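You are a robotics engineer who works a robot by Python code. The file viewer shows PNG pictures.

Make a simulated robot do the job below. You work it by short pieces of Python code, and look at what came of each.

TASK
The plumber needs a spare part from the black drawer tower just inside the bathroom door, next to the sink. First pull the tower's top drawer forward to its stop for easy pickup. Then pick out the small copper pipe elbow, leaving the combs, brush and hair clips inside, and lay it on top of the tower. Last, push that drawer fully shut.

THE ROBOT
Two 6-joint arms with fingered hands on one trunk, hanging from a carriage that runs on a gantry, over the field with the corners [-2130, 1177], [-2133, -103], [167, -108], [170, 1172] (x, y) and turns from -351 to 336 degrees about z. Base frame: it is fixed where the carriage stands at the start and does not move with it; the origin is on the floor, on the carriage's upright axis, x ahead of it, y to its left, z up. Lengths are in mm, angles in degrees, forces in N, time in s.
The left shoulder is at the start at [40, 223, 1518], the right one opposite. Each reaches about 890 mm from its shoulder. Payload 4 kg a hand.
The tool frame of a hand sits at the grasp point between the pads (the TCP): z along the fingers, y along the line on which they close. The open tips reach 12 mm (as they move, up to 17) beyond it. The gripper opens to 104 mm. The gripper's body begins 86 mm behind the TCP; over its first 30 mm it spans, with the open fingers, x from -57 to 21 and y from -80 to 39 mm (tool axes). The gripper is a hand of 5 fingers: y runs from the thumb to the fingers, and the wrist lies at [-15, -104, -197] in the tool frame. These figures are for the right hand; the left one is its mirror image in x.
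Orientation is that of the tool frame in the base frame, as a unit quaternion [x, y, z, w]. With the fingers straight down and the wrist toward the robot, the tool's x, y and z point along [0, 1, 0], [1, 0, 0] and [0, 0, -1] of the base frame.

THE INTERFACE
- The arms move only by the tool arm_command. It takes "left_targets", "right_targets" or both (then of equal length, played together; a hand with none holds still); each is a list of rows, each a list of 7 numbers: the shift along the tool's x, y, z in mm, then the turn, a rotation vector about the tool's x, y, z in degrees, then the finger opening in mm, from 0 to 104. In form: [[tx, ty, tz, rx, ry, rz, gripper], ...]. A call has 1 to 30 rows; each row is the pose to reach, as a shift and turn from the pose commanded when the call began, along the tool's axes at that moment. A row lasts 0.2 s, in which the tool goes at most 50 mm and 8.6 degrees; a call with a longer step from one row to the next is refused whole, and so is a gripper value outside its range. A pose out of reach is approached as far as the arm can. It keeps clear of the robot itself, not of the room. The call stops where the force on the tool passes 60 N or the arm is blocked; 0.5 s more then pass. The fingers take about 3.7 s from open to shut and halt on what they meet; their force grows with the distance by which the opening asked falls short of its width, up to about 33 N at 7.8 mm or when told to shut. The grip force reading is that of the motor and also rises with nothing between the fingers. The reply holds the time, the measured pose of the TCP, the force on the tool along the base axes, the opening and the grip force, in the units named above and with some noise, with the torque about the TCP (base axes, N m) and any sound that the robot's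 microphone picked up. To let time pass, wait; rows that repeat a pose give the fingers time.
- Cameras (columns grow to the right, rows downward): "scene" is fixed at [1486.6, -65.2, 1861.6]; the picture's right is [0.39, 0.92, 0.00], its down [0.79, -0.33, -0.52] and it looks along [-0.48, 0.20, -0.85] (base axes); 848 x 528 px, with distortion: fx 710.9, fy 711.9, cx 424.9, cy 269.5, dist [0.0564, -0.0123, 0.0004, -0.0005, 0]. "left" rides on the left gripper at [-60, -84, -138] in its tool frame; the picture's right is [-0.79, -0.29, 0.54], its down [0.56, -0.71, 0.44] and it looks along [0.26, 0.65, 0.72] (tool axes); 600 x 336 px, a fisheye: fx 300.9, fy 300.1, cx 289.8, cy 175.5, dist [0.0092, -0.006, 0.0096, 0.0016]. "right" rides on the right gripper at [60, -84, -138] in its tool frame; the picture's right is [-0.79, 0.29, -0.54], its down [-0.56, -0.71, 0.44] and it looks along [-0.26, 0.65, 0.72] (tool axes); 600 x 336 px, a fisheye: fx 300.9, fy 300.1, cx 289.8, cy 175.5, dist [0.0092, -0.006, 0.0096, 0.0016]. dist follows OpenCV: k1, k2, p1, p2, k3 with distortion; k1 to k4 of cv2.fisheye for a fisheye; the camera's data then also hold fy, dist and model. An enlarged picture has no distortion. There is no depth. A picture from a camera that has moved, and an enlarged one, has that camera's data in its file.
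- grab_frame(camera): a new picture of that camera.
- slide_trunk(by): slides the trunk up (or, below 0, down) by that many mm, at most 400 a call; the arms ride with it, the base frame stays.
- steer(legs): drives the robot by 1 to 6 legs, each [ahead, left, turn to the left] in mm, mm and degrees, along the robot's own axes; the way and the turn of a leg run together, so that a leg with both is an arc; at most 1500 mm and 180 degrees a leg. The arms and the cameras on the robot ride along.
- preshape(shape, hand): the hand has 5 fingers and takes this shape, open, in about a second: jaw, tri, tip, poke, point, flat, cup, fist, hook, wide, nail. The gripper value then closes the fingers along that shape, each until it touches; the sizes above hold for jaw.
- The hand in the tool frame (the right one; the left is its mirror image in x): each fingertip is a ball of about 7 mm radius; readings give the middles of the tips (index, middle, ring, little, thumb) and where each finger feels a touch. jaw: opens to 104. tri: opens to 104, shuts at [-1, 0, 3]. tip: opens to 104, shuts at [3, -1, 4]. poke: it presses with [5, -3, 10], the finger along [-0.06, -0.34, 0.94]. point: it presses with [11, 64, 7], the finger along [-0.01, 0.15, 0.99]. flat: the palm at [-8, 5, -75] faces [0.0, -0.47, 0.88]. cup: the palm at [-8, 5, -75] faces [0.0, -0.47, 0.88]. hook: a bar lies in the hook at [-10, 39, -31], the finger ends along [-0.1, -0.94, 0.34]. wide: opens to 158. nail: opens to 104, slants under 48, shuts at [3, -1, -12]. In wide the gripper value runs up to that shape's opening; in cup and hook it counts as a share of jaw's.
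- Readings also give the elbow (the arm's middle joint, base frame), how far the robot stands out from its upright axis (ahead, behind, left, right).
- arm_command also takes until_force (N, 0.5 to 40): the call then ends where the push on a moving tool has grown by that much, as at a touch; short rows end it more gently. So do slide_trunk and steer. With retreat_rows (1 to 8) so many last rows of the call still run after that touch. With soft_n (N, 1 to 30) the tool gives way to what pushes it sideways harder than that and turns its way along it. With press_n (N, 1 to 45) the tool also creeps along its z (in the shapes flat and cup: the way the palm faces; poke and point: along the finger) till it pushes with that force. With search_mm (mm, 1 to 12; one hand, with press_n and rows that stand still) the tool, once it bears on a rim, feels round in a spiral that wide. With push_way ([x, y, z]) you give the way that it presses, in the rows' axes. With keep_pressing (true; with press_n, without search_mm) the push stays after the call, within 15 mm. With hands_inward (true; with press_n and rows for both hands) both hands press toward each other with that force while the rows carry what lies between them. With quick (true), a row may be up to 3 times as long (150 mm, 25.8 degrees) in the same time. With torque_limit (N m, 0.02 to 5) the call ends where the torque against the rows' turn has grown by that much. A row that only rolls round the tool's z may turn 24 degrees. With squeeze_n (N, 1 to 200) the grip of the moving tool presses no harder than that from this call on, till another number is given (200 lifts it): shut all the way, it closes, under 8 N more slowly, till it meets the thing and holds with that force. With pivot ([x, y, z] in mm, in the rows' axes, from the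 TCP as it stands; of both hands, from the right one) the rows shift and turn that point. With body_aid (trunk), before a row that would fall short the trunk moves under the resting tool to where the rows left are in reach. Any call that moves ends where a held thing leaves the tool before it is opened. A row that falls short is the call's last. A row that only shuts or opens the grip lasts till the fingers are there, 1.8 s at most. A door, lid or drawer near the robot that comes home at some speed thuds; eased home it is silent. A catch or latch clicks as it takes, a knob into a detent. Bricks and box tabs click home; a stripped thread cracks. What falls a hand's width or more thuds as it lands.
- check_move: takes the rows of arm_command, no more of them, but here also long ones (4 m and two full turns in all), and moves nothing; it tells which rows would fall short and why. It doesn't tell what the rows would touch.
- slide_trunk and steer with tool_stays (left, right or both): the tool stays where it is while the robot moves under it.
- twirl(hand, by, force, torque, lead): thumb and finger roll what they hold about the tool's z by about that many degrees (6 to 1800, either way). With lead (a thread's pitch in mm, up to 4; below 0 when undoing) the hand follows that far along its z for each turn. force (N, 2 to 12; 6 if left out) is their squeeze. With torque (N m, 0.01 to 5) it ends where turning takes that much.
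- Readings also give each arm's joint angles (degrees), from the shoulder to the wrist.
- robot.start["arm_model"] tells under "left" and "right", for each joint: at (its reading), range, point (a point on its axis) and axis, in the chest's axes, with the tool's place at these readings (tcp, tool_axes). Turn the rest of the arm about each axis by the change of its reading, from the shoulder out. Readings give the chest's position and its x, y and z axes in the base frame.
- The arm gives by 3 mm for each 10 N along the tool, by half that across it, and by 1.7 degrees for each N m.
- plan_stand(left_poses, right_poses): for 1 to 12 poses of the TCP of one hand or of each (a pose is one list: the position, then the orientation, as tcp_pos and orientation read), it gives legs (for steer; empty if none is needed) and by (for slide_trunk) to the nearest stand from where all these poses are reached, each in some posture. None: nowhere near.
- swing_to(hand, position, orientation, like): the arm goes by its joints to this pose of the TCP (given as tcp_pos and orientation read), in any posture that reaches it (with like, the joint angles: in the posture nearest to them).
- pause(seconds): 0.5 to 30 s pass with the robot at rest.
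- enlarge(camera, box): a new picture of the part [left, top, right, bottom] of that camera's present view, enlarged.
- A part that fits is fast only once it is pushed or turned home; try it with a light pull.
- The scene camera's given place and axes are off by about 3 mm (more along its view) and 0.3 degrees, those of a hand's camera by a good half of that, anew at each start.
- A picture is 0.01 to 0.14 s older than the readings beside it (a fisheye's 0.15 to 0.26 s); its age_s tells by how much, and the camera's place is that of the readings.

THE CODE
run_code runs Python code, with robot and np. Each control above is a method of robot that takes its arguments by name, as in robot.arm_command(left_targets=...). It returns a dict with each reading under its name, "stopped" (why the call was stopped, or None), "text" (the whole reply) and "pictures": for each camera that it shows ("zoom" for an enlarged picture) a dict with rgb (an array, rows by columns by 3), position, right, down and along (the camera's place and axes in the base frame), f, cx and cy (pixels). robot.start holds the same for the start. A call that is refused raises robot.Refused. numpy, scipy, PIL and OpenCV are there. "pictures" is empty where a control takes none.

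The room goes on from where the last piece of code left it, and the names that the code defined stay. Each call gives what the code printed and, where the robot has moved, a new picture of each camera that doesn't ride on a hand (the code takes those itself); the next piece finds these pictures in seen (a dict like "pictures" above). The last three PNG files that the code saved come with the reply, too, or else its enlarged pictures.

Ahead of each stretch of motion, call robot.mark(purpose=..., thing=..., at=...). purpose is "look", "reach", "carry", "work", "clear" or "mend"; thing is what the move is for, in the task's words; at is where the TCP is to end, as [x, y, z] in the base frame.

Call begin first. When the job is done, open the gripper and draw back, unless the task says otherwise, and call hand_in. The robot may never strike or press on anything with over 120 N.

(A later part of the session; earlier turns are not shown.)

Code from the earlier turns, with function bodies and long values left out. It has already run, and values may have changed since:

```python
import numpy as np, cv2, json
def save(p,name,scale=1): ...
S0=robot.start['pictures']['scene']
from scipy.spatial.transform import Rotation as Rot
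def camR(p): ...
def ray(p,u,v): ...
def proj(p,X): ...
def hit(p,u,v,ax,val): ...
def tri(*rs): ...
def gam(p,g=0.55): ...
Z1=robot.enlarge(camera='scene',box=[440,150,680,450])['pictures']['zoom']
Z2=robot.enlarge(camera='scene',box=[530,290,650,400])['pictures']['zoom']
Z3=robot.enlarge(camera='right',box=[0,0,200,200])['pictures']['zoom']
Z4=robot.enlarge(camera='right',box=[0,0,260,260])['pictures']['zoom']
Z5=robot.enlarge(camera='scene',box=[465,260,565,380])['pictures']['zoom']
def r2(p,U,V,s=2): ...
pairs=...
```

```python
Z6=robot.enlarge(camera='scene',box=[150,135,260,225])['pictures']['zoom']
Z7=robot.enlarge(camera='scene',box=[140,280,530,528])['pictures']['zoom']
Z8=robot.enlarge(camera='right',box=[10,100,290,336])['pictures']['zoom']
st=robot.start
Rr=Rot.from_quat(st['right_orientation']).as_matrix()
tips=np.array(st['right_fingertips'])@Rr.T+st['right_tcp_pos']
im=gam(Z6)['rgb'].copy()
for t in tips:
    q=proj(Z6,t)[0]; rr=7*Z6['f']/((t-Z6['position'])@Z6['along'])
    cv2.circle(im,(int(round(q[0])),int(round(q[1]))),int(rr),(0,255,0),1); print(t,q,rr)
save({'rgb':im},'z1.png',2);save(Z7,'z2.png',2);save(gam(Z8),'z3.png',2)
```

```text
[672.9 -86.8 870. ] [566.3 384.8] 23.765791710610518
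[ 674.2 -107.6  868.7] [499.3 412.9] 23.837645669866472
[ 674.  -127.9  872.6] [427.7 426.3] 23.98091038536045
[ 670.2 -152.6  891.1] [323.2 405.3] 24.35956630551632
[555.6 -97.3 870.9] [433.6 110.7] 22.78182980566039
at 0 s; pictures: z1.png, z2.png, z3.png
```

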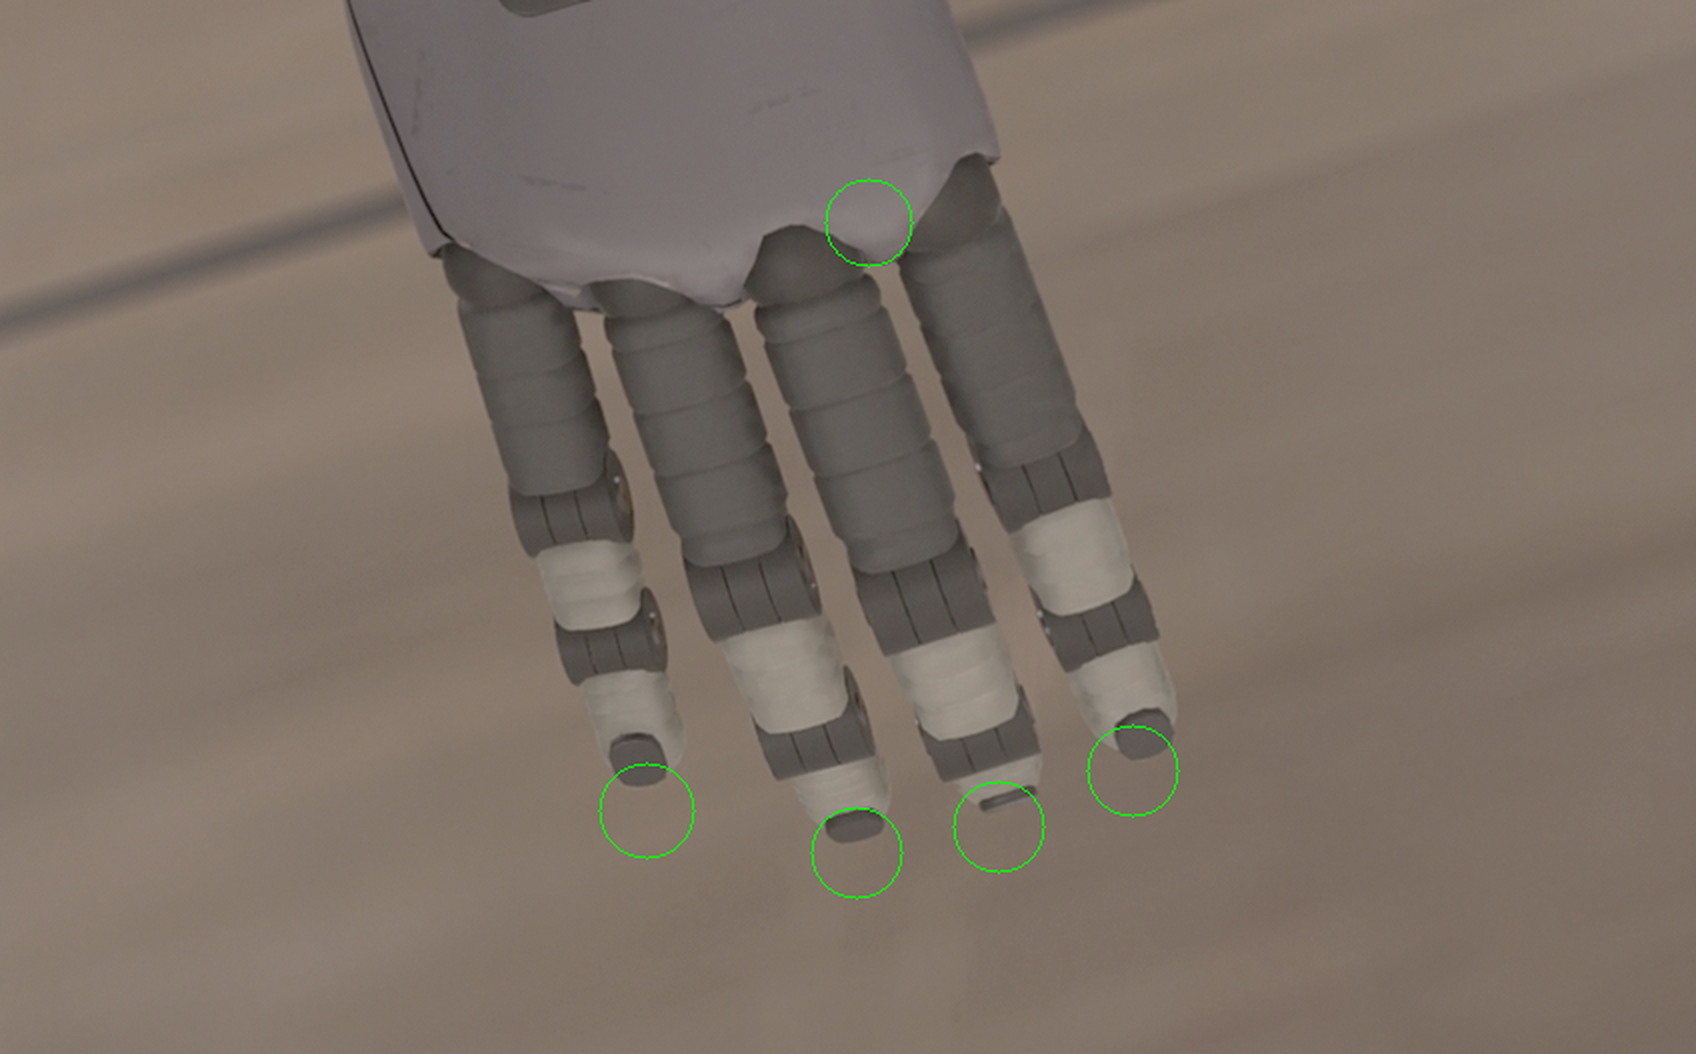

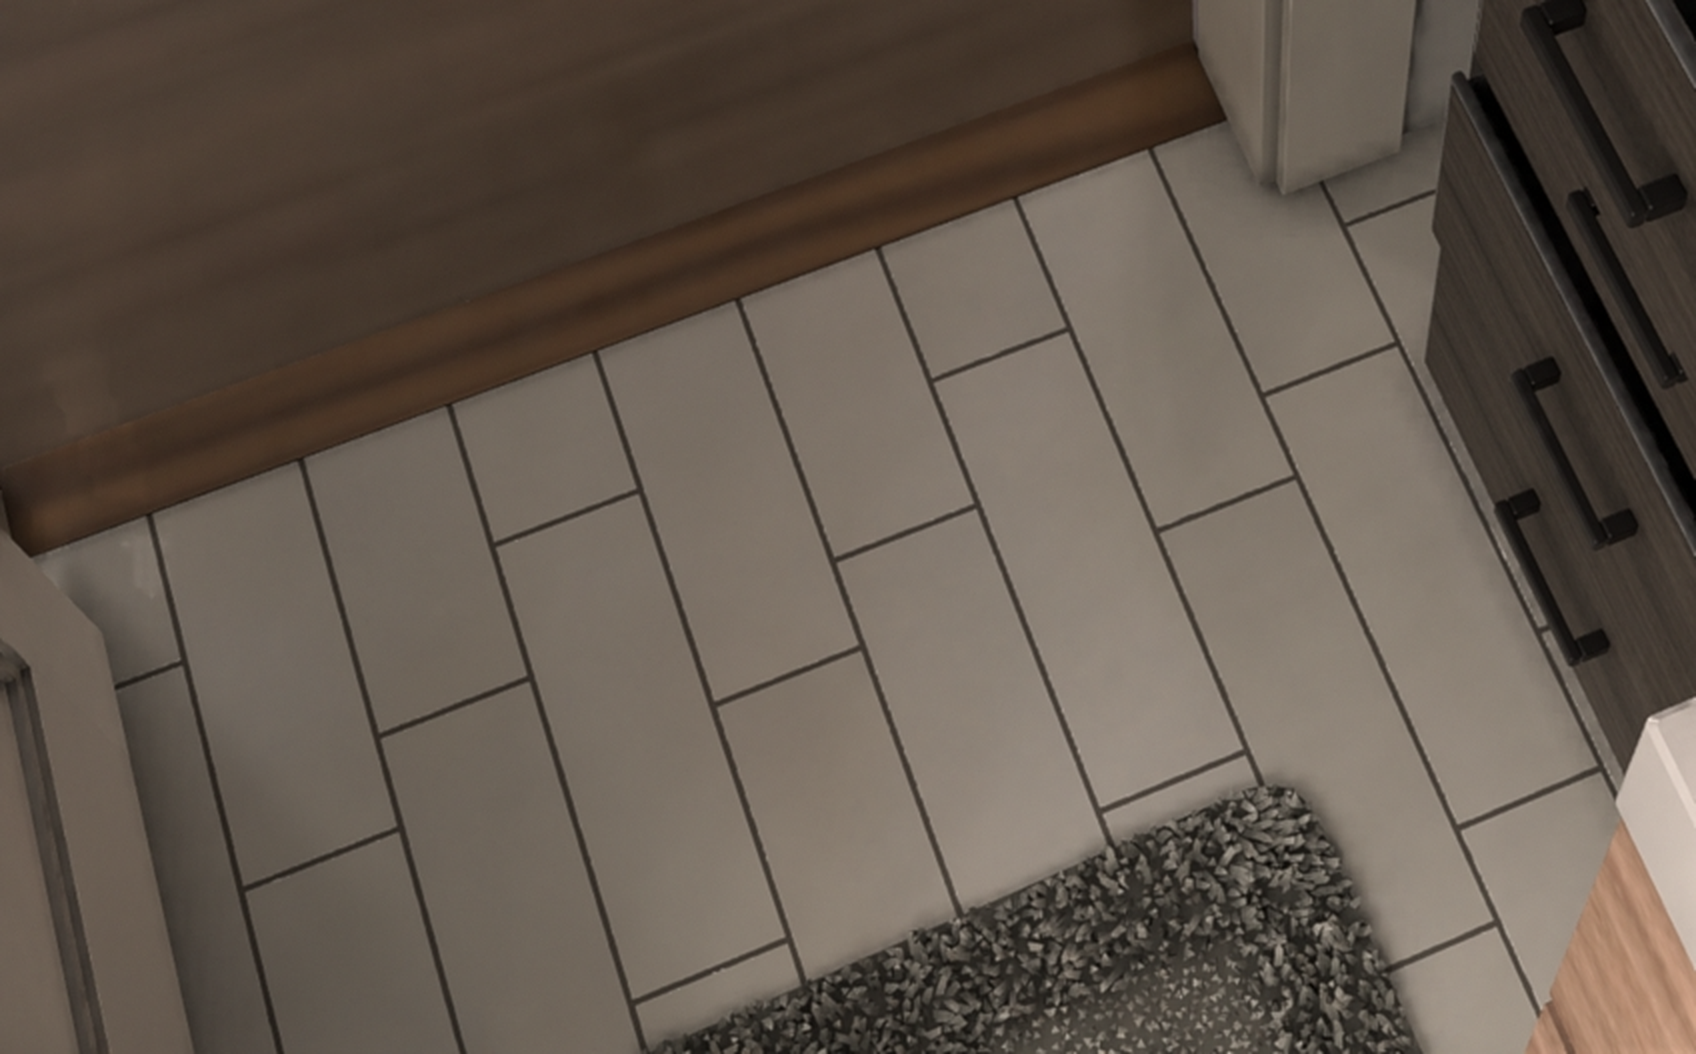

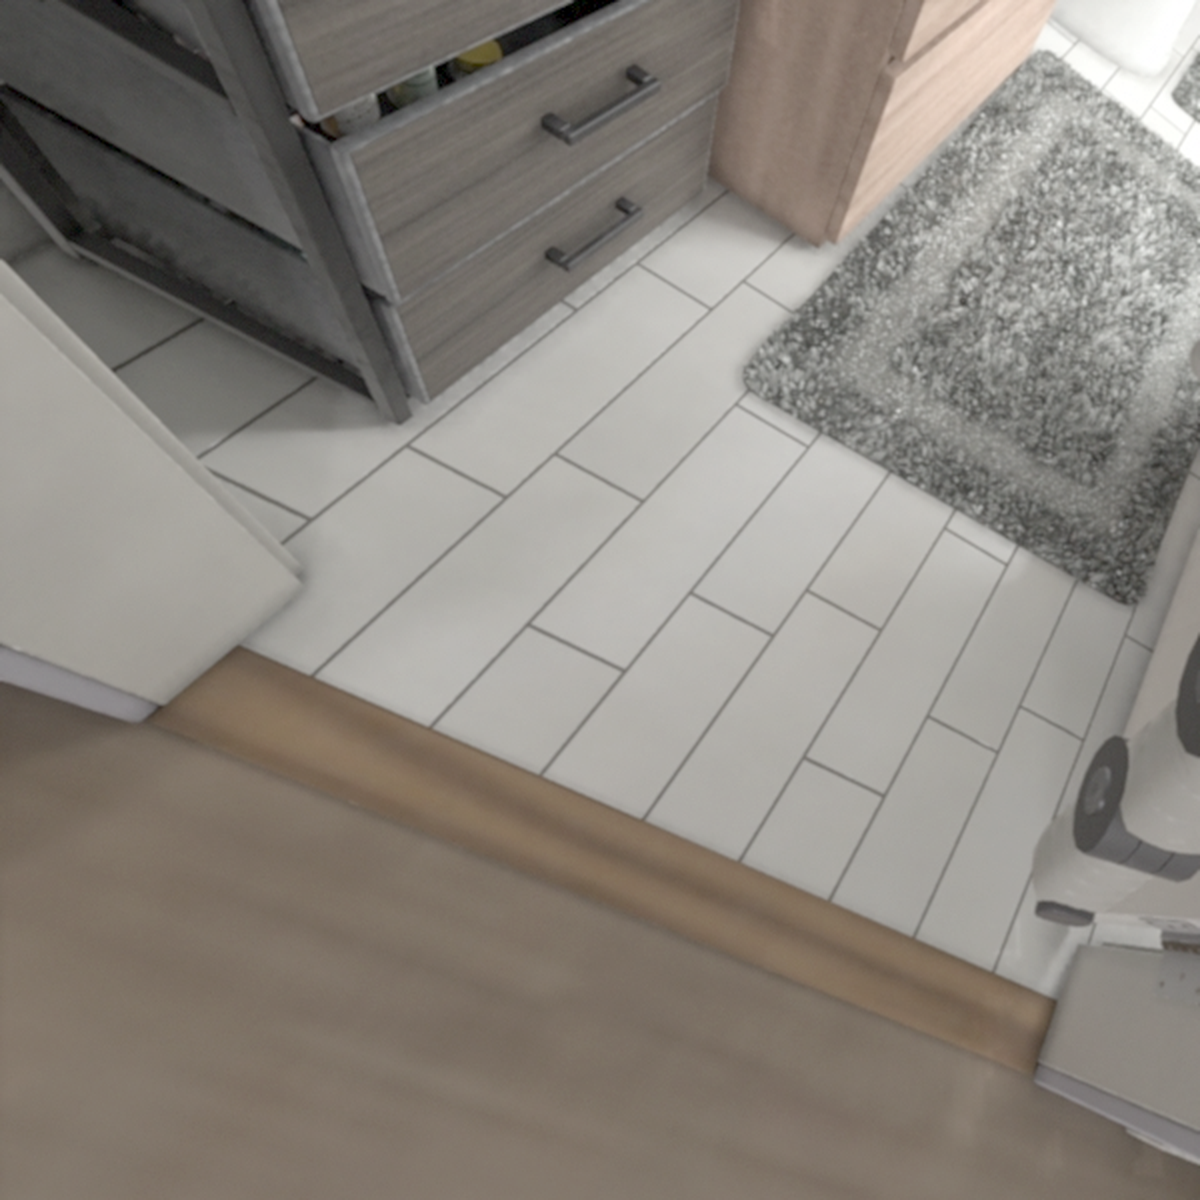

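```python
from scipy.optimize import least_squares
def h2(U,V,s=2): return np.array([(U+.5)/s-.5,(V+.5)/s-.5])
tiles=[((1348,226),(309,519)),((1397,343),(409,445)),((1265,396),(505,497)),((1295,478),(557,454)),((1158,531),(642,501)),((1069,329),(531,625)),((932,381),(624,671)),((977,506),(692,593)),((835,560),(772,636)),((861,648),(809,591)),((715,705),(879,630)),((639,491),(806,758)),((494,545),(883,795)),((530,679),(930,716)),((380,736),(997,751)),((399,829),(1022,707)),((244,889),(1081,739)),((1246,751),(737,404)),((1100,811),(809,447)),((1600,770),(639,264)),((1459,829),(710,310)),((1495,924),(745,282)),((788,940),(946,529)),((634,1002),(1007,564))]
tipobs=[(1130,708),(994,762),(848,790),(641,740)]
def corr(p,c):
    q=dict(p); R=camR(p); U,_,Vt=np.linalg.svd(R); R=U@Vt
    R2=R@Rot.from_rotvec(np.radians(c[3:6])).as_matrix()
    q['position']=np.array(p['position'])+R@c[:3]; q['right'],q['down'],q['along']=R2.T; return q
obs=[(Z7,a,Z8,b,True) for a,b in tiles]+[(Z5,a,Z3,b,False) for a,b in pairs.values()]+[(S0,(1048,897),Z4,(1145,76),False)]
def res(x):
    cs,cr=x[:6],x[6:12]; r=[]
    for pa,a,pb,b,fl in obs:
        A=corr(pa,cs);B=corr(pb,cr)
        ra,rb=ray(A,*h2(*a)),ray(B,*h2(*b))
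        if fl:
            r+=list((hit(A,*h2(*a),2,x[12])-hit(B,*h2(*b),2,x[12]))[:2]/1.2)
        else:
            n=np.cross(ra[1],rb[1]);n/=np.linalg.norm(n); r.append((ra[0]-rb[0])@n/1.2)
    A=corr(Z6,cs)
    for t,o in zip(tips,tipobs): r+=list((proj(A,t)[0]-h2(*o))/5)
    r+=list(cs/[3,3,5,.3,.3,.3])+list(cr/[2,2,3,.2,.2,.2])+[x[12]/2]
    return np.array(r)
sol=least_squares(res,np.zeros(13)); CS,CR=sol.x[:6],sol.x[6:12]
print(np.round(sol.x,2).tolist(), res(sol.x))
def sc(p): return corr(p,CS)
def rc(p): return corr(p,CR)
for k,(a,b) in pairs.items(): print(k,*tri(r2(sc(Z5),*a),r2(rc(Z3),*b)))
print('d1 bot near',*tri(ray(sc(Z1),268,176),r2(rc(Z3),474,403)))
print('d1 bot far',*tri(ray(sc(Z1),429,478),r2(rc(Z3),1053,252)))
print('sink top corner',*tri(r2(sc(S0),1048,897),r2(rc(Z4),1145,76)))
for n,uv in dict(j1=(301,585),j2=(160,708),j3=(138,723),jr=(1037,1075),jr2=(1080,945),leg=(402,424)).items(): print(n,hit(rc(Z8),*h2(*uv),2,0))
ZL1=robot.enlarge(camera='left',box=[150,150,500,336])['pictures']['zoom']
ZL2=robot.enlarge(camera='scene',box=[340,0,520,280])['pictures']['zoom']
ZT=robot.enlarge(camera='scene',box=[460,110,820,420])['pictures']['zoom']
save(gam(ZL1),'z1.png',2);save(gam(ZL2),'z2.png',2);save(gam(ZT),'z3.png',2)
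```

```text
[0.84, 0.95, 3.45, -0.3, -0.04, -0.3, -1.01, -0.67, -4.09, -0.1, -0.01, 0.12, 0.16] [ 1.   0.5 -1.7 -0.2  0.9  0.2 -0.4 -0.4  0.  -0.2 -0.6  1.2  0.5 -0.2
 -0.3  0.6  0.4  0.   0.   1.1  0.8 -1.1  0.1  1.  -0.2 -1.2 -0.4  1.
 -0.6 -0.5  0.6  1.3  0.2 -2.3 -1.1 -0.1 -0.7  0.7  0.   0.1  1.8  0.2
 -0.4  0.1  0.6  0.9 -1.1  0.5 -0.9  0.7 -0.2 -0.1 -0.5 -0.8 -0.2  1.3
  1.2 -1.4 -0.4  3.2  0.7 -0.  -0.3  0.1 -0.2  0.4 -0.4  0.1  0.3  0.3
  0.3  0.7 -1.  -0.1 -1.  -0.5 -0.3 -1.4 -0.5 -0.1  0.6  0.1]
bar near topfront [952.  293.3 765.1] [0.5635888430011812, 0.5635888430012616]
bar far topfront [1053.1  293.2  763.8] [0.42414744194429194, 0.42414744194425924]
bar far botfront [1053.7  293.6  752.2] [0.12035609785970568, 0.12035609785984887]
bar near botfront [952.  293.2 752.6] [0.06559910766715392, 0.06559910766733058]
near post face [951.9 317.6 764.2] [0.283298500733605, 0.28329850073367996]
far post face [1053.  317.  765.] [0.4879352442856643, 0.4879352442856212]
h2 near [952.4 335.9 563.9] [0.11869576031060292, 0.11869576031063322]
h2 far [1053.2  335.9  561.3] [0.7802202214302798, 0.7802202214304151]
h3 near [953.1 324.1 364.6] [0.6904706625123819, 0.6904706625122462]
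d3 top near [808.4 351.4 426.4] [0.8511098586911443, 0.8511098586910876]
d3 bot near [808.7 351.9 238.2] [0.2681106453614522, 0.2681106453615025]
d4 bot near [809.7 360.8  43.2] [1.8973437579277492, 1.8973437579276853]
d1 bot near [808.9 321.  646. ] [0.55132438731498, 0.5513243873151588]
d1 bot far [1197.   319.9  646.7] [1.2861361752643197, 1.2861361752641192]
sink top corner [1246.1  199.8  799.9] [0.4436205551673527, 0.4436205551673649]
j1 [635.5 322.3   0. ]
j2 [522.6 319.7   0. ]
j3 [509.3 321.7   0. ]
jr [ 512.  -517.8    0. ]
jr2 [ 631.9 -517.4    0. ]
leg [791.9 376.5   0. ]
at 0 s; pictures: z1.png, z2.png, z3.png
```

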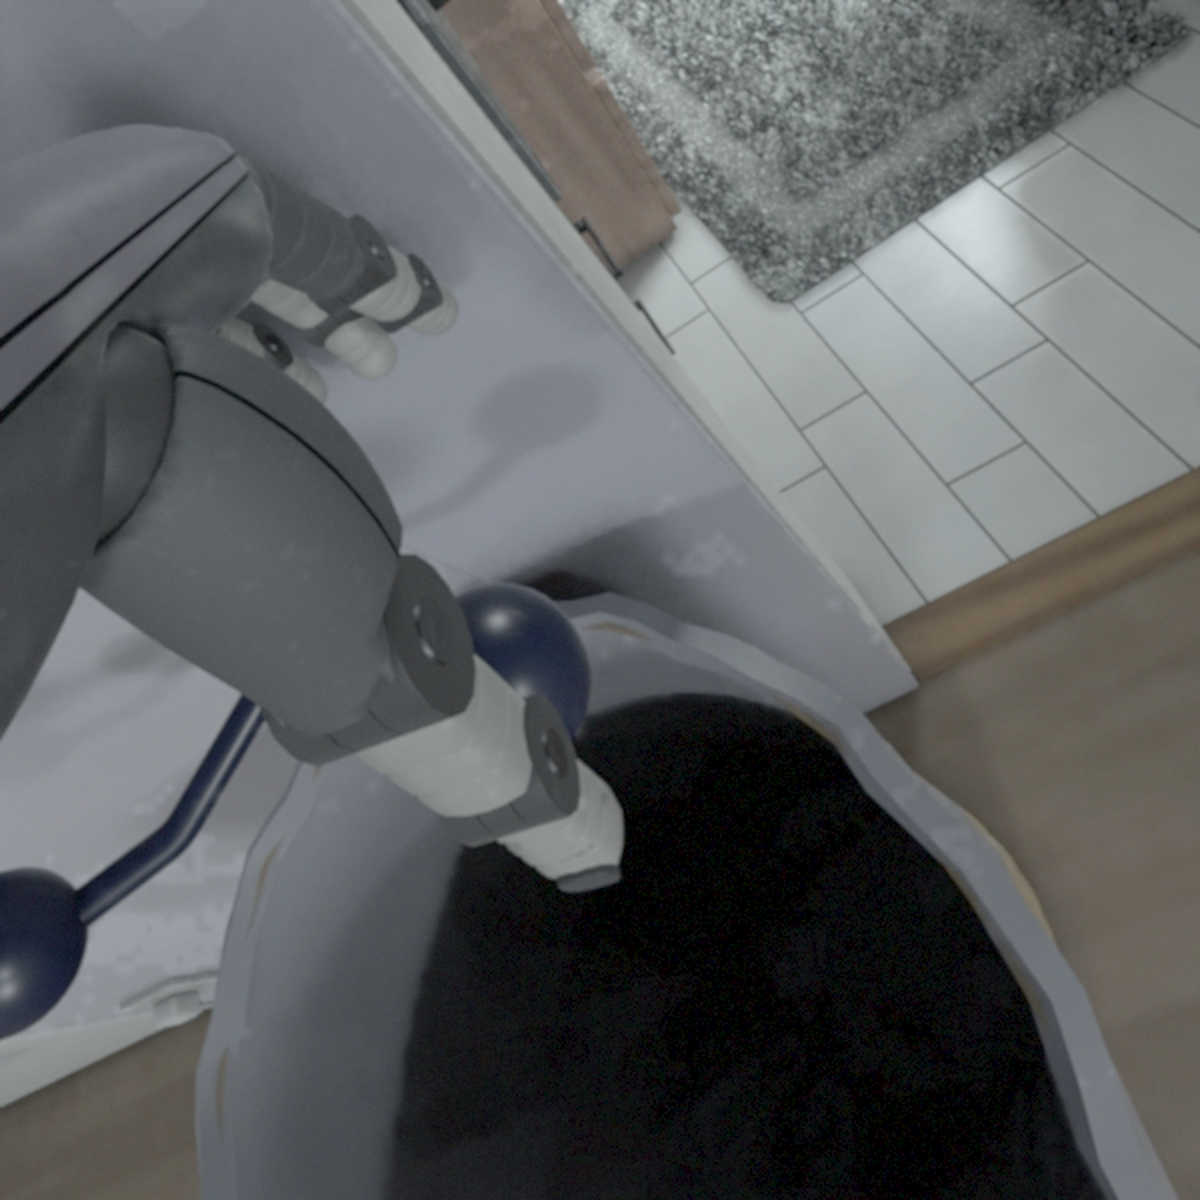

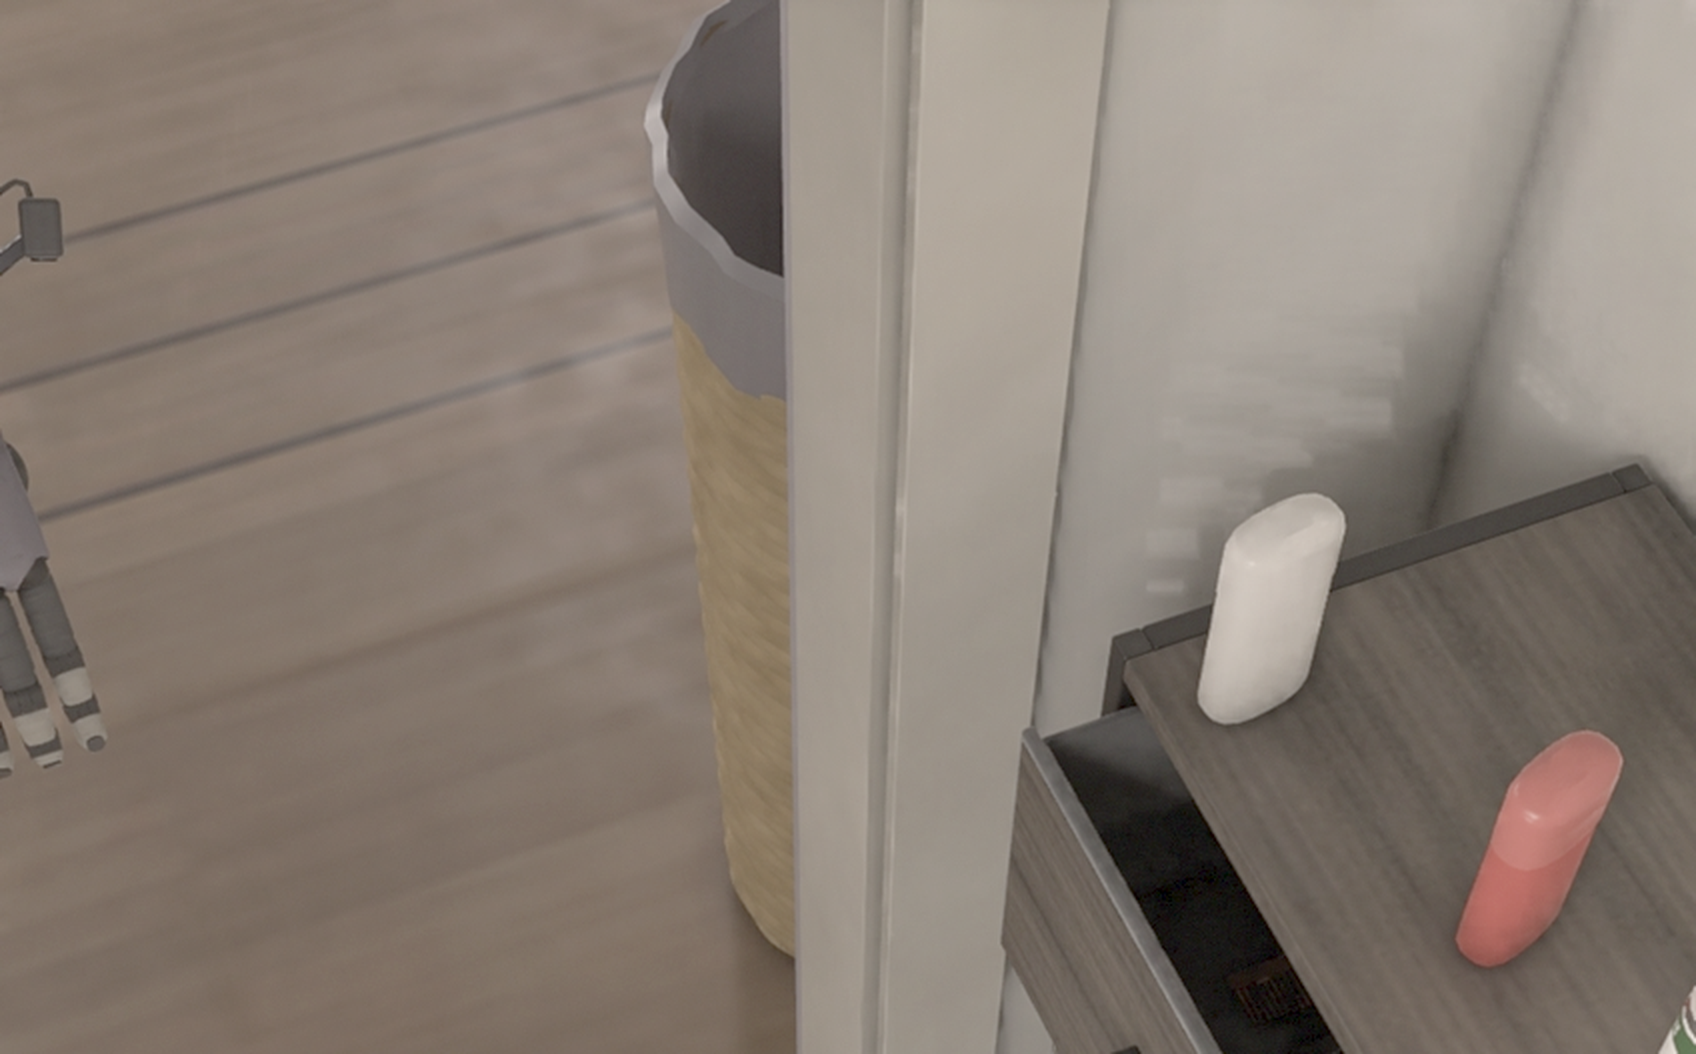

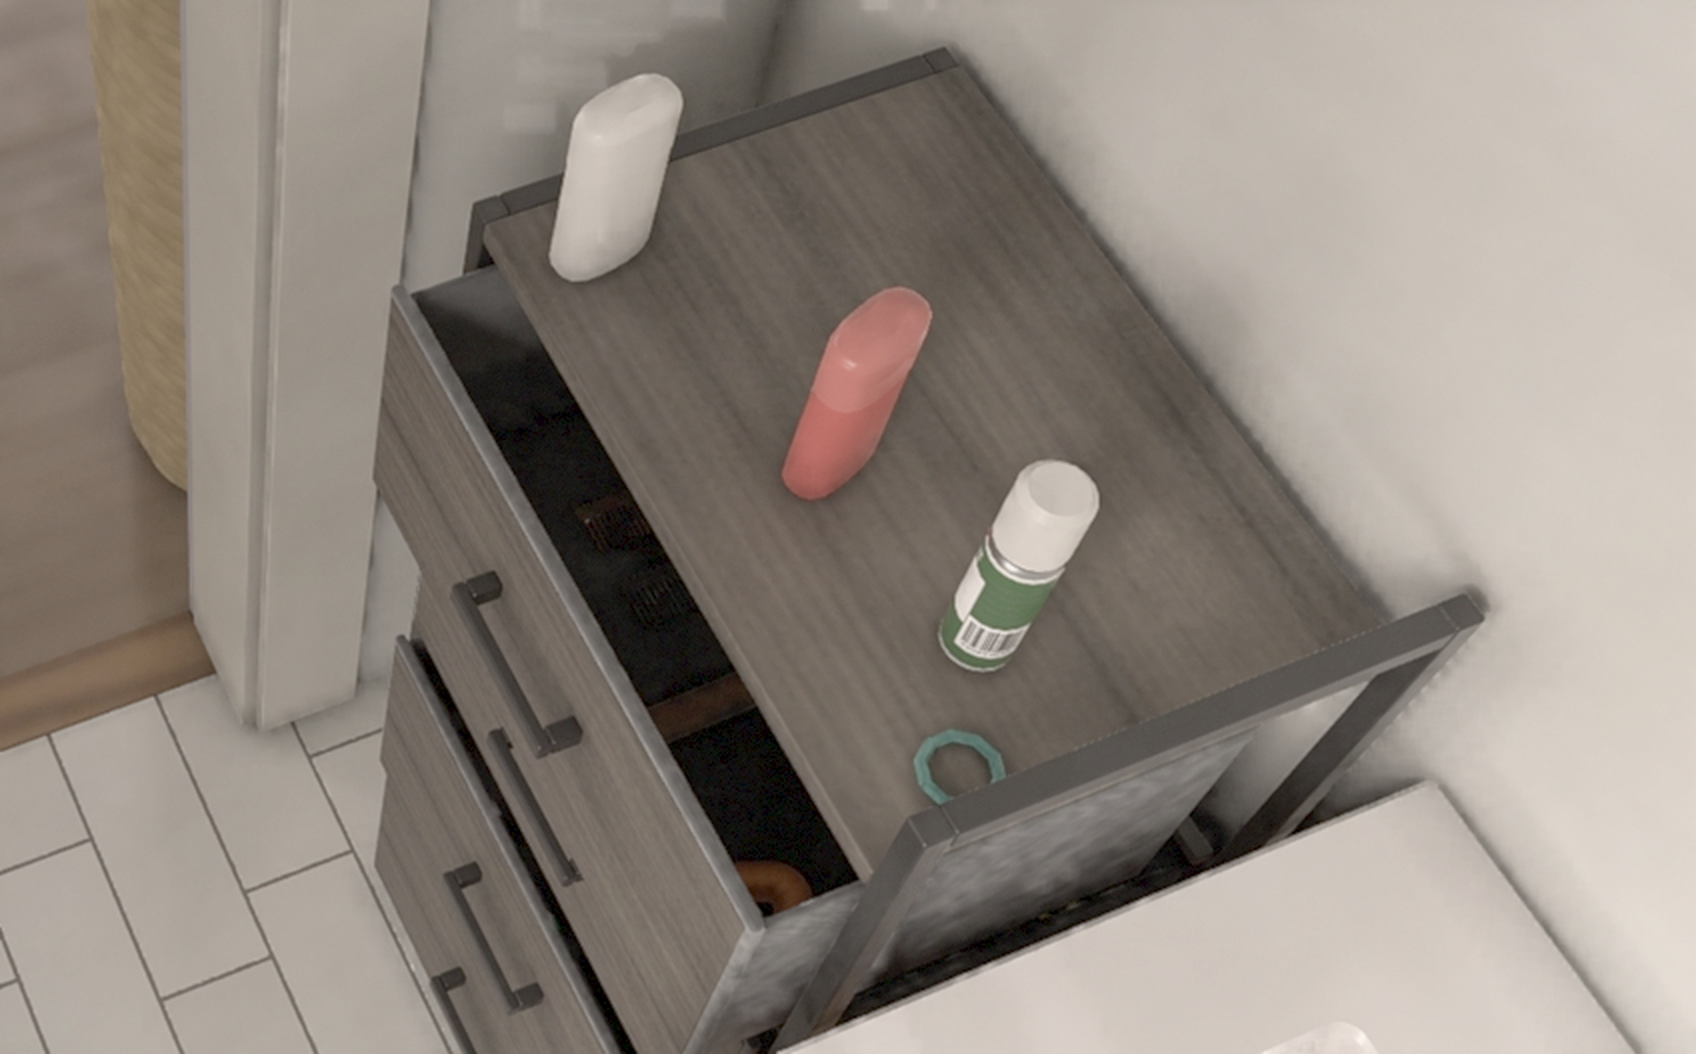

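```python
T=sc(ZT)
def H(p,U,V,ax,val,s=2): return hit(p,*h2(U,V,s),ax,val)
print('drawer top corners',H(T,393,291,1,319),H(T,750,933,1,318),H(T,765,928,2,836))
print('side top far',H(T,765,917,0,1193),H(T,860,881,0,1193),' near',H(T,413,295,0,812),H(T,495,266,0,812))
print('top front edge',H(T,487,226,1,376),H(T,870,870,1,376),H(T,483,240,1,376))
print('near post top',H(T,473,203,1,376),H(T,473,203,0,790),'far post top',H(T,908,818,1,376),H(T,922,847,1,376),H(T,922,847,0,1217))
for z in (850,860):
  print(z,'top corners',H(T,487,226,2,z),H(T,960,66,2,z),H(T,1390,620,2,z))
  print(' white',H(T,565,275,2,z),H(T,645,245,2,z),'red',H(T,800,495,2,z),H(T,872,455,2,z),'can',H(T,978,635,2,z),'ring',H(T,959,770,2,z))
print('elbow',hit(sc(Z2),430,378,2,665),hit(sc(Z2),370,378,2,665),hit(sc(Z2),445,410,2,665))
print('sink far',H(T,1432,781,2,800))
for z in (500,550,600,650,700):
  print(z,'hamper',H(sc(ZL2),645,120,2,z),H(sc(ZL2),720,270,2,z),H(sc(ZL2),720,5,2,z),'|',H(ZL1,860,715,2,z),H(ZL1,1080,1005,2,z),H(ZL1,1170,1190,2,z),H(ZL1,610,595,2,z),H(ZL1,200,1100,2,z))
AM=robot.start['arm_model']
def fk(side,q,chest=np.array([0,0,1518.]),hd=0.):
    m=AM[side]; R=np.eye(3); t=np.zeros(3); P=[]
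    for i in range(7):
        p=np.array(m['point'][i]); a=np.array(m['axis'][i],float); P.append(R@p+t)
        if np.linalg.norm(a)>0:
            Ri=Rot.from_rotvec(a/np.linalg.norm(a)*np.radians(q[i]-m['at'][i])).as_matrix()
            t=t+R@(p-Ri@p); R=R@Ri
    C=Rot.from_euler('z',hd,degrees=True).as_matrix()
    return C@(R@np.array(m['tcp'])+t)+chest, C@R@np.array(m['tool_axes']).T, np.array(P)@C.T+chest
print(fk('right',st['right_joint angles']))
def Rzy(z,y):
    z=np.array(z,float);z/=np.linalg.norm(z);y=np.array(y,float);y-=z*(y@z);y/=np.linalg.norm(y);return np.array([np.cross(y,z),y,z]).T
def pose(p,R): return [float(v) for v in p]+Rot.from_matrix(R).as_quat().tolist()
Rd=Rzy([0,0,-1],[1,0,0]); Rh=Rzy([0,1,-1],[0,1,1])
for ps in ([pose([1150,200,665],Rd)],[pose([1003,296,760],Rh),pose([1003,100,760],Rh)],[pose([1150,200,665],Rd),pose([1003,296,760],Rh),pose([1003,100,760],Rh),pose([1060,410,880],Rd)]):
    print(robot.plan_stand(right_poses=ps)['text'])
```

```text
drawer top corners [811.8 319.  833.2] [1198.7  318.   830.1] [1200.8  323.2  836. ]
side top far [1193.   330.1  824.7] [1193.   380.9  820.2]  near [812.  331.3 823.7] [812.  379.4 824.7]
top front edge [803.5 376.  850.5] [1197.9  376.   847.8] [801.8 376.  836.6]
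near post top [786.6 376.  850.3] [790.  373.9 855.1] far post top [1201.1  376.   910.4] [1214.1  376.   907.1] [1217.   371.3  917.2]
850 top corners [803.2 376.2 850. ] [802.5 665.3 850. ] [1181.9  669.6  850. ]
 white [847.7 399.6 850. ] [846.2 447.1 850. ] red [1012.6  445.1  850. ] [1005.8  489.7  850. ] can [1113.6  484.   850. ] ring [1171.1  438.2  850. ]
860 top corners [809.9 371.9 860. ] [809.3 658.1 860. ] [1184.9  662.3  860. ]
 white [854. 395. 860.] [852.6 442.1 860. ] red [1017.3  440.   860. ] [1010.6  484.2  860. ] can [1117.3  478.5  860. ] ring [1174.2  433.2  860. ]
elbow [1133.1  410.2  665. ] [1124.4  389.4  665. ] [1146.5  409.   665. ]
sink far [1247.9  670.2  800. ]
500 hamper [-23.4 421.9 500. ] [140.8 416.5 500. ] [-120.5  519.1  500. ] | [436.1 349.1 500. ] [288.1 333.4 500. ] [225.3 344.3 500. ] [576.7 460.4 500. ] [395.7 924.1 500. ]
550 hamper [ 32.2 404.  550. ] [190.4 398.8 550. ] [-61.3 497.6 550. ] | [428.8 344.8 550. ] [293.4 330.4 550. ] [236.  340.4 550. ] [557.3 446.6 550. ] [391.8 870.6 550. ]
600 hamper [ 87.8 386.1 600. ] [239.9 381.1 600. ] [ -2.2 476.2 600. ] | [421.5 340.5 600. ] [298.7 327.5 600. ] [246.7 336.5 600. ] [538.  432.7 600. ] [387.9 817.1 600. ]
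650 hamper [143.3 368.3 650. ] [289.4 363.4 650. ] [ 57.  454.7 650. ] | [414.1 336.2 650. ] [304.1 324.5 650. ] [257.4 332.6 650. ] [518.6 418.9 650. ] [384.  763.7 650. ]
700 hamper [198.9 350.4 700. ] [338.9 345.8 700. ] [116.1 433.2 700. ] | [406.8 331.9 700. ] [309.4 321.5 700. ] [268.1 328.7 700. ] [499.3 405.1 700. ] [380.2 710.2 700. ]
(array([615.2, -97.7, 871.4]), array([[-0.,  1.,  0.],
       [ 1.,  0., -0.],
       [-0.,  0., -1.]]), array([[  40. , -152.4, 1518. ],
       [  40. , -223. , 1518. ],
       [ 111.4, -215.1, 1443.9],
       [ 299.7, -196.6, 1291.8],
       [ 359.1, -188.7, 1207.5],
       [ 510.6, -112.7, 1068.7],
       [ 543.8, -112.7, 1024.7]]))
legs: None
by: None
legs: None
by: None
legs: None
by: None
at 0 s; pictures: scene
```

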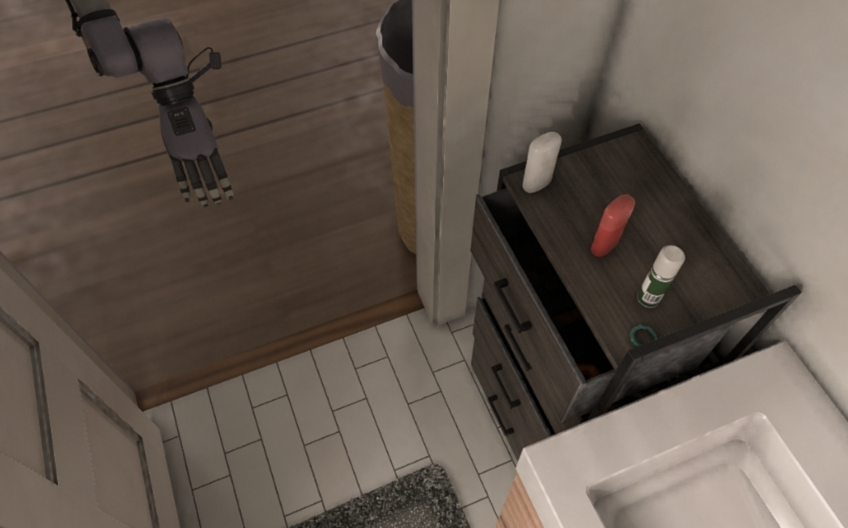

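```python
print(ZL1['f'])
for n,uv in dict(b1=(508,668),b2=(5,952),bend=(175,845)).items():
    o,d=ray(ZL1,*h2(*uv)); print(n,[ (o+d*s).round().tolist() for s in (150,200,250,300,350,400,450,500)])
a=ray(ZL1,*h2(508,668))[1];b=ray(ZL1,*h2(508,584))[1];print('ang rad b1',np.arccos(a@b))
a=ray(ZL1,*h2(5,952))[1];b=ray(ZL1,*h2(20,868))[1];print('ang rad b2',np.arccos(a@b))
print('wall corner',H(ZL1,917,687,2,0),H(ZL1,866,712,2,0),H(ZL1,5,1105,2,0),H(ZL1,210,1012,2,0))
ZL3=robot.enlarge(camera='left',box=[0,136,300,336])['pictures']['zoom']
ZL4=robot.enlarge(camera='left',box=[0,0,600,336])['pictures']['zoom']
ZL5=robot.enlarge(camera='left',box=[80,300,480,336])['pictures']['zoom']
save(gam(ZL3),'z1.png',1.5);save(gam(ZL4),'z2.png',1.5);save(gam(ZL5),'z3.png',1.5)
```

```text
398.9
b1 [[398.0, 357.0, 955.0], [414.0, 376.0, 912.0], [430.0, 396.0, 869.0], [446.0, 415.0, 825.0], [462.0, 434.0, 782.0], [478.0, 454.0, 739.0], [494.0, 473.0, 696.0], [510.0, 493.0, 652.0]]
b2 [[381.0, 421.0, 1003.0], [391.0, 462.0, 976.0], [401.0, 502.0, 949.0], [411.0, 543.0, 921.0], [421.0, 584.0, 894.0], [431.0, 624.0, 867.0], [441.0, 665.0, 840.0], [451.0, 706.0, 812.0]]
bend [[388.0, 406.0, 986.0], [401.0, 441.0, 954.0], [413.0, 477.0, 921.0], [426.0, 512.0, 888.0], [439.0, 548.0, 855.0], [451.0, 583.0, 822.0], [464.0, 619.0, 790.0], [477.0, 655.0, 757.0]]
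ang rad b1 0.09391100596514743
ang rad b2 0.06484507947785834
wall corner [510.  322.9   0. ] [509.5 384.7   0. ] [ 534.3 1897.9    0. ] [ 525.9 1426.2    0. ]
at 0 s; pictures: z1.png, z2.png, z3.png
```

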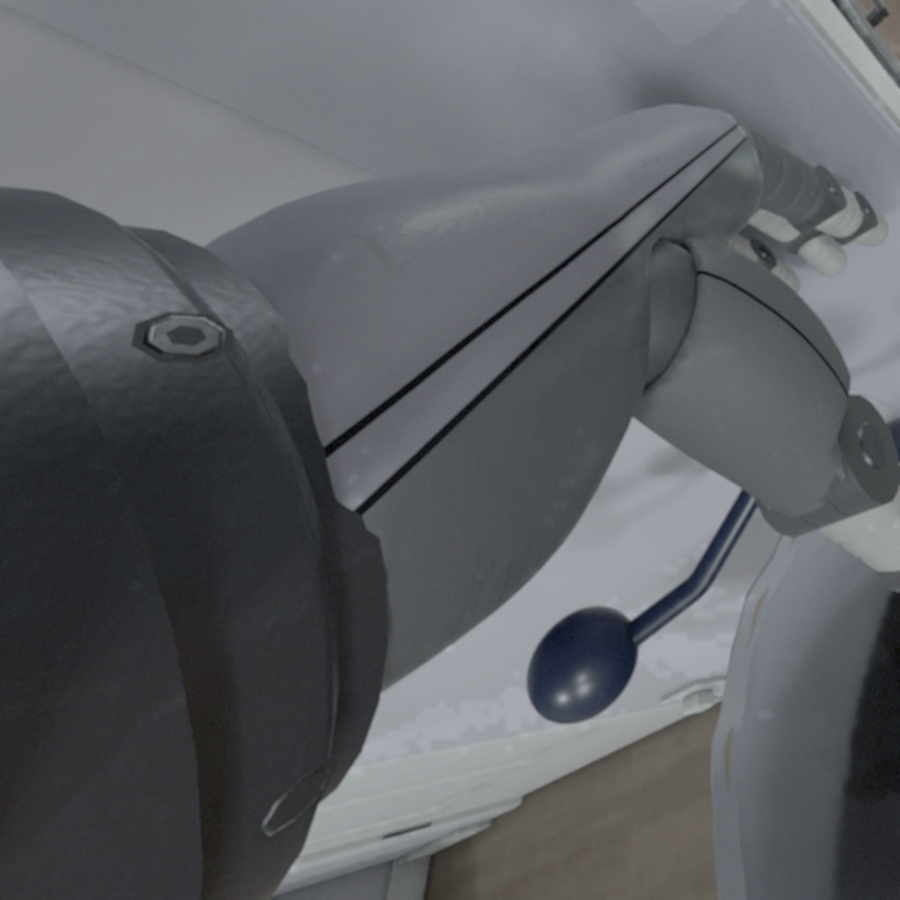

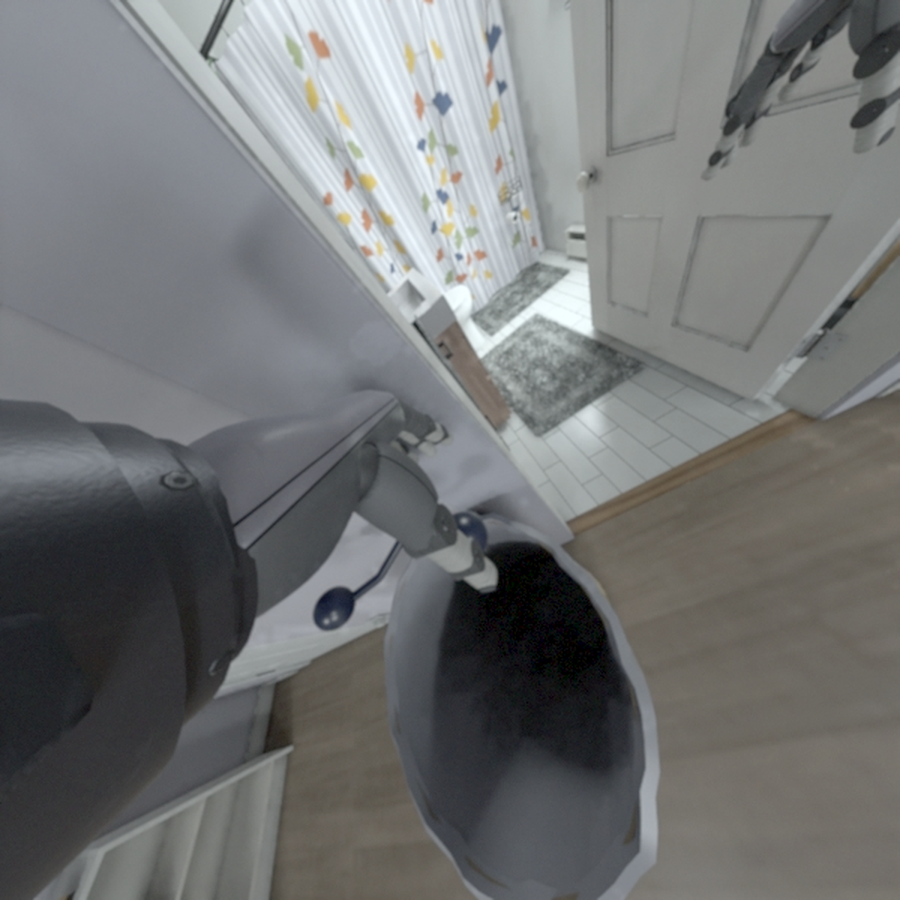

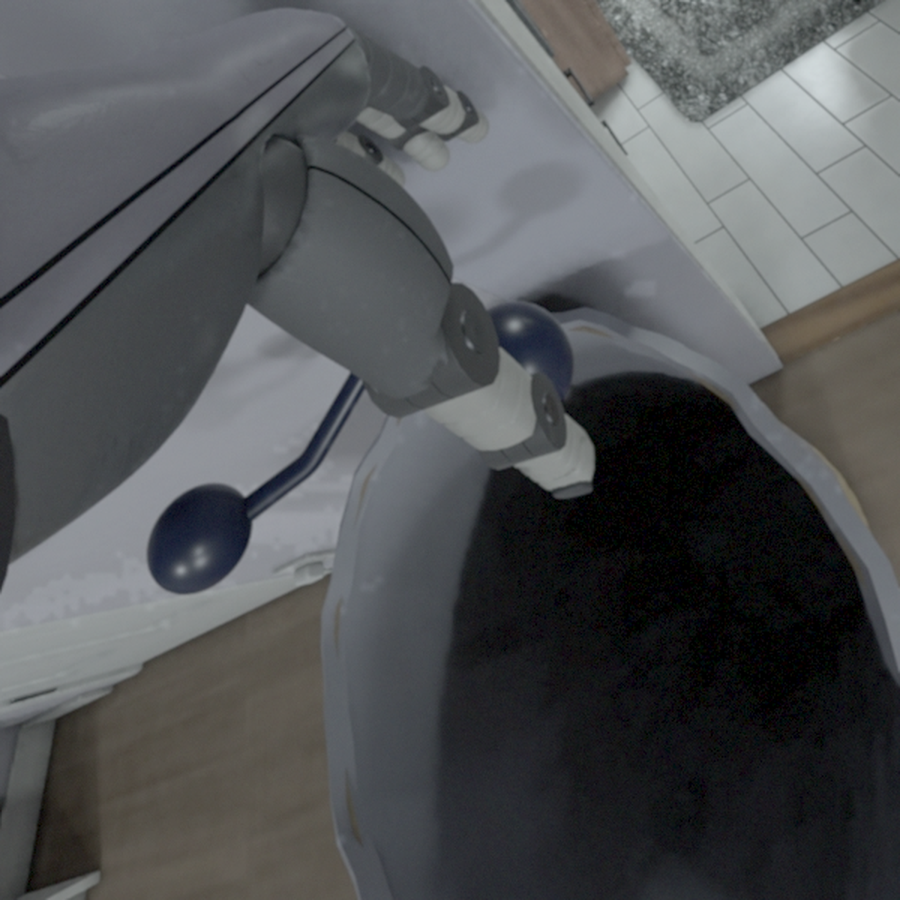

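```python
print('shelf',H(ZL4,292,748,2,0,1.5),H(ZL4,272,895,2,0,1.5))
print('hamper rim',[H(ZL4,u,v,2,750,1.5).round().tolist() for u,v in [(385,660),(420,820),(470,895),(657,850),(655,700),(600,585),(490,513)]])
IDX=[0,1,3,4,5,6]
def ik(side,p,R,q0,chest,hd,lim=True):
    rg=np.array(AM[side]['range'],float)[IDX]
    def f(x):
        q=np.zeros(7);q[IDX]=x; pp,RR,_=fk(side,q,chest,hd)
        return np.r_[pp-p,Rot.from_matrix(RR@R.T).as_rotvec()*200]
    x0=np.array(q0,float)[IDX]
    if lim: s=least_squares(f,np.clip(x0,rg[:,0]+.01,rg[:,1]-.01),bounds=(rg[:,0],rg[:,1]),max_nfev=60)
    else: s=least_squares(f,x0,method='lm')
    q=np.zeros(7);q[IDX]=s.x; return q,np.linalg.norm(s.fun)
def allik(side,p,R,chest,hd):
    out=[]
    for s0 in ([0,70,0,30,90,50,-160],[0,70,0,30,90,50,160],[0,70,0,30,-90,-50,0],[70,70,0,30,-20,-50,0],[70,70,0,30,150,50,-160],[70,70,0,30,-150,50,160],[-50,80,0,30,40,40,160],[-50,80,0,30,-140,-40,0]):
        q,e=ik(side,np.array(p,float),R,s0,chest,hd)
        if e<1 and not any(np.abs(q-o).max()<3 for o in out): out.append(q)
    return out
def Ryt(yaw,tilt,roll=0):
    # yaw: heading of tool y; tilt: fingers lean forward from straight down; roll about tool y
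    return Rot.from_euler('z',yaw,degrees=True).as_matrix()@Rot.from_euler('y',-tilt,degrees=True).as_matrix()@Rd@Rot.from_euler('y',roll,degrees=True).as_matrix()
import time;t0=time.time()
for hd,cy,cz in ((70,100,1050),(55,150,1020)):
    ch=np.array([163,cy,cz]);print('stand',hd,ch)
    for n,p,R in [('handle45',[1003,296,760],Ryt(90,45)),('pulled45',[1003,110,760],Ryt(90,45)),('handle45y70',[1003,296,760],Ryt(70,45)),('pulled45y70',[1003,110,760],Ryt(70,45)),('pick',[1133,215,665],Ryt(0,0)),('pick10',[1133,215,665],Ryt(0,10)),('place',[920,425,865],Ryt(60,0))]:
        print(n,[q.round().tolist() for q in allik('right',p,R,ch,hd)])
print(time.time()-t0)
```

```text
shelf [ 189.  2224.6    0. ] [-205.7 2240.7    0. ]
hamper rim [[361.0, 659.0, 750.0], [218.0, 621.0, 750.0], [177.0, 569.0, 750.0], [192.0, 387.0, 750.0], [260.0, 328.0, 750.0], [347.0, 312.0, 750.0], [484.0, 396.0, 750.0]]
stand 70 [ 163  100 1050]
handle45 []
pulled45 []
handle45y70 [[-22.0, 70.0, 0.0, 65.0, 24.0, 33.0, 49.0], [-18.0, 81.0, 0.0, 55.0, -164.0, -38.0, -112.0]]
pulled45y70 []
pick []
pick10 [[49.0, 48.0, 0.0, 12.0, 1.0, -32.0, 40.0]]
place [[40.0, 49.0, 0.0, 83.0, 43.0, -89.0, 3.0], [43.0, 58.0, 0.0, 64.0, -127.0, 80.0, 167.0], [-39.0, 120.0, 0.0, 67.0, -33.0, 29.0, 157.0]]
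stand 55 [ 163  150 1020]
handle45 []
pulled45 []
handle45y70 [[17.0, 61.0, 0.0, 68.0, 126.0, -37.0, -69.0], [21.0, 51.0, 0.0, 46.0, -46.0, 47.0, 86.0]]
pulled45y70 [[-9.0, 68.0, 0.0, 46.0, -6.0, 58.0, 69.0]]
pick []
pick10 []
place [[58.0, 26.0, 0.0, 73.0, 27.0, -96.0, -11.0], [59.0, 38.0, 0.0, 59.0, -143.0, 88.0, 158.0], [-50.0, 141.0, 0.0, 67.0, 0.0, 28.0, 137.0]]
2.489445686340332
at 0 s; pictures: none, as the robot has not moved
```

```python
ZH=robot.enlarge(camera='left',box=[400,0,600,40])['pictures']['zoom']
ZH2=robot.enlarge(camera='left',box=[560,0,600,200])['pictures']['zoom']
ZH3=robot.enlarge(camera='scene',box=[40,0,280,220])['pictures']['zoom']
def overlay(p,pts,scale=1.5,g=0.55,rad=None,col=(0,255,0)):
    im=cv2.resize(gam(p,g)['rgb'],None,fx=scale,fy=scale,interpolation=cv2.INTER_CUBIC)
    pts=np.atleast_2d(pts); uv=(proj(p,pts)+.5)*scale-.5
    for i,(u,v) in enumerate(uv):
        dd=(pts[i]-p['position'])@p['along']
        if dd<5 or abs(u)>1e4 or abs(v)>1e4: continue
        r=2 if rad is None else max(1,int(rad[i]*p['f']*scale/dd))
        cv2.circle(im,(int(round(u)),int(round(v))),r,col,1)
    return {'rgb':im}
tp=np.array(st['right_tcp_pos'])
P=fk('right',st['right_joint angles'])[2]
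pts=np.vstack([tips,P,tp])
save(overlay(ZH,pts),'z1.png');save(overlay(ZH2,pts),'z2.png');save(overlay(sc(ZH3),pts,2),'z3.png')
```

```text
at 0 s; pictures: z1.png, z2.png, z3.png
```

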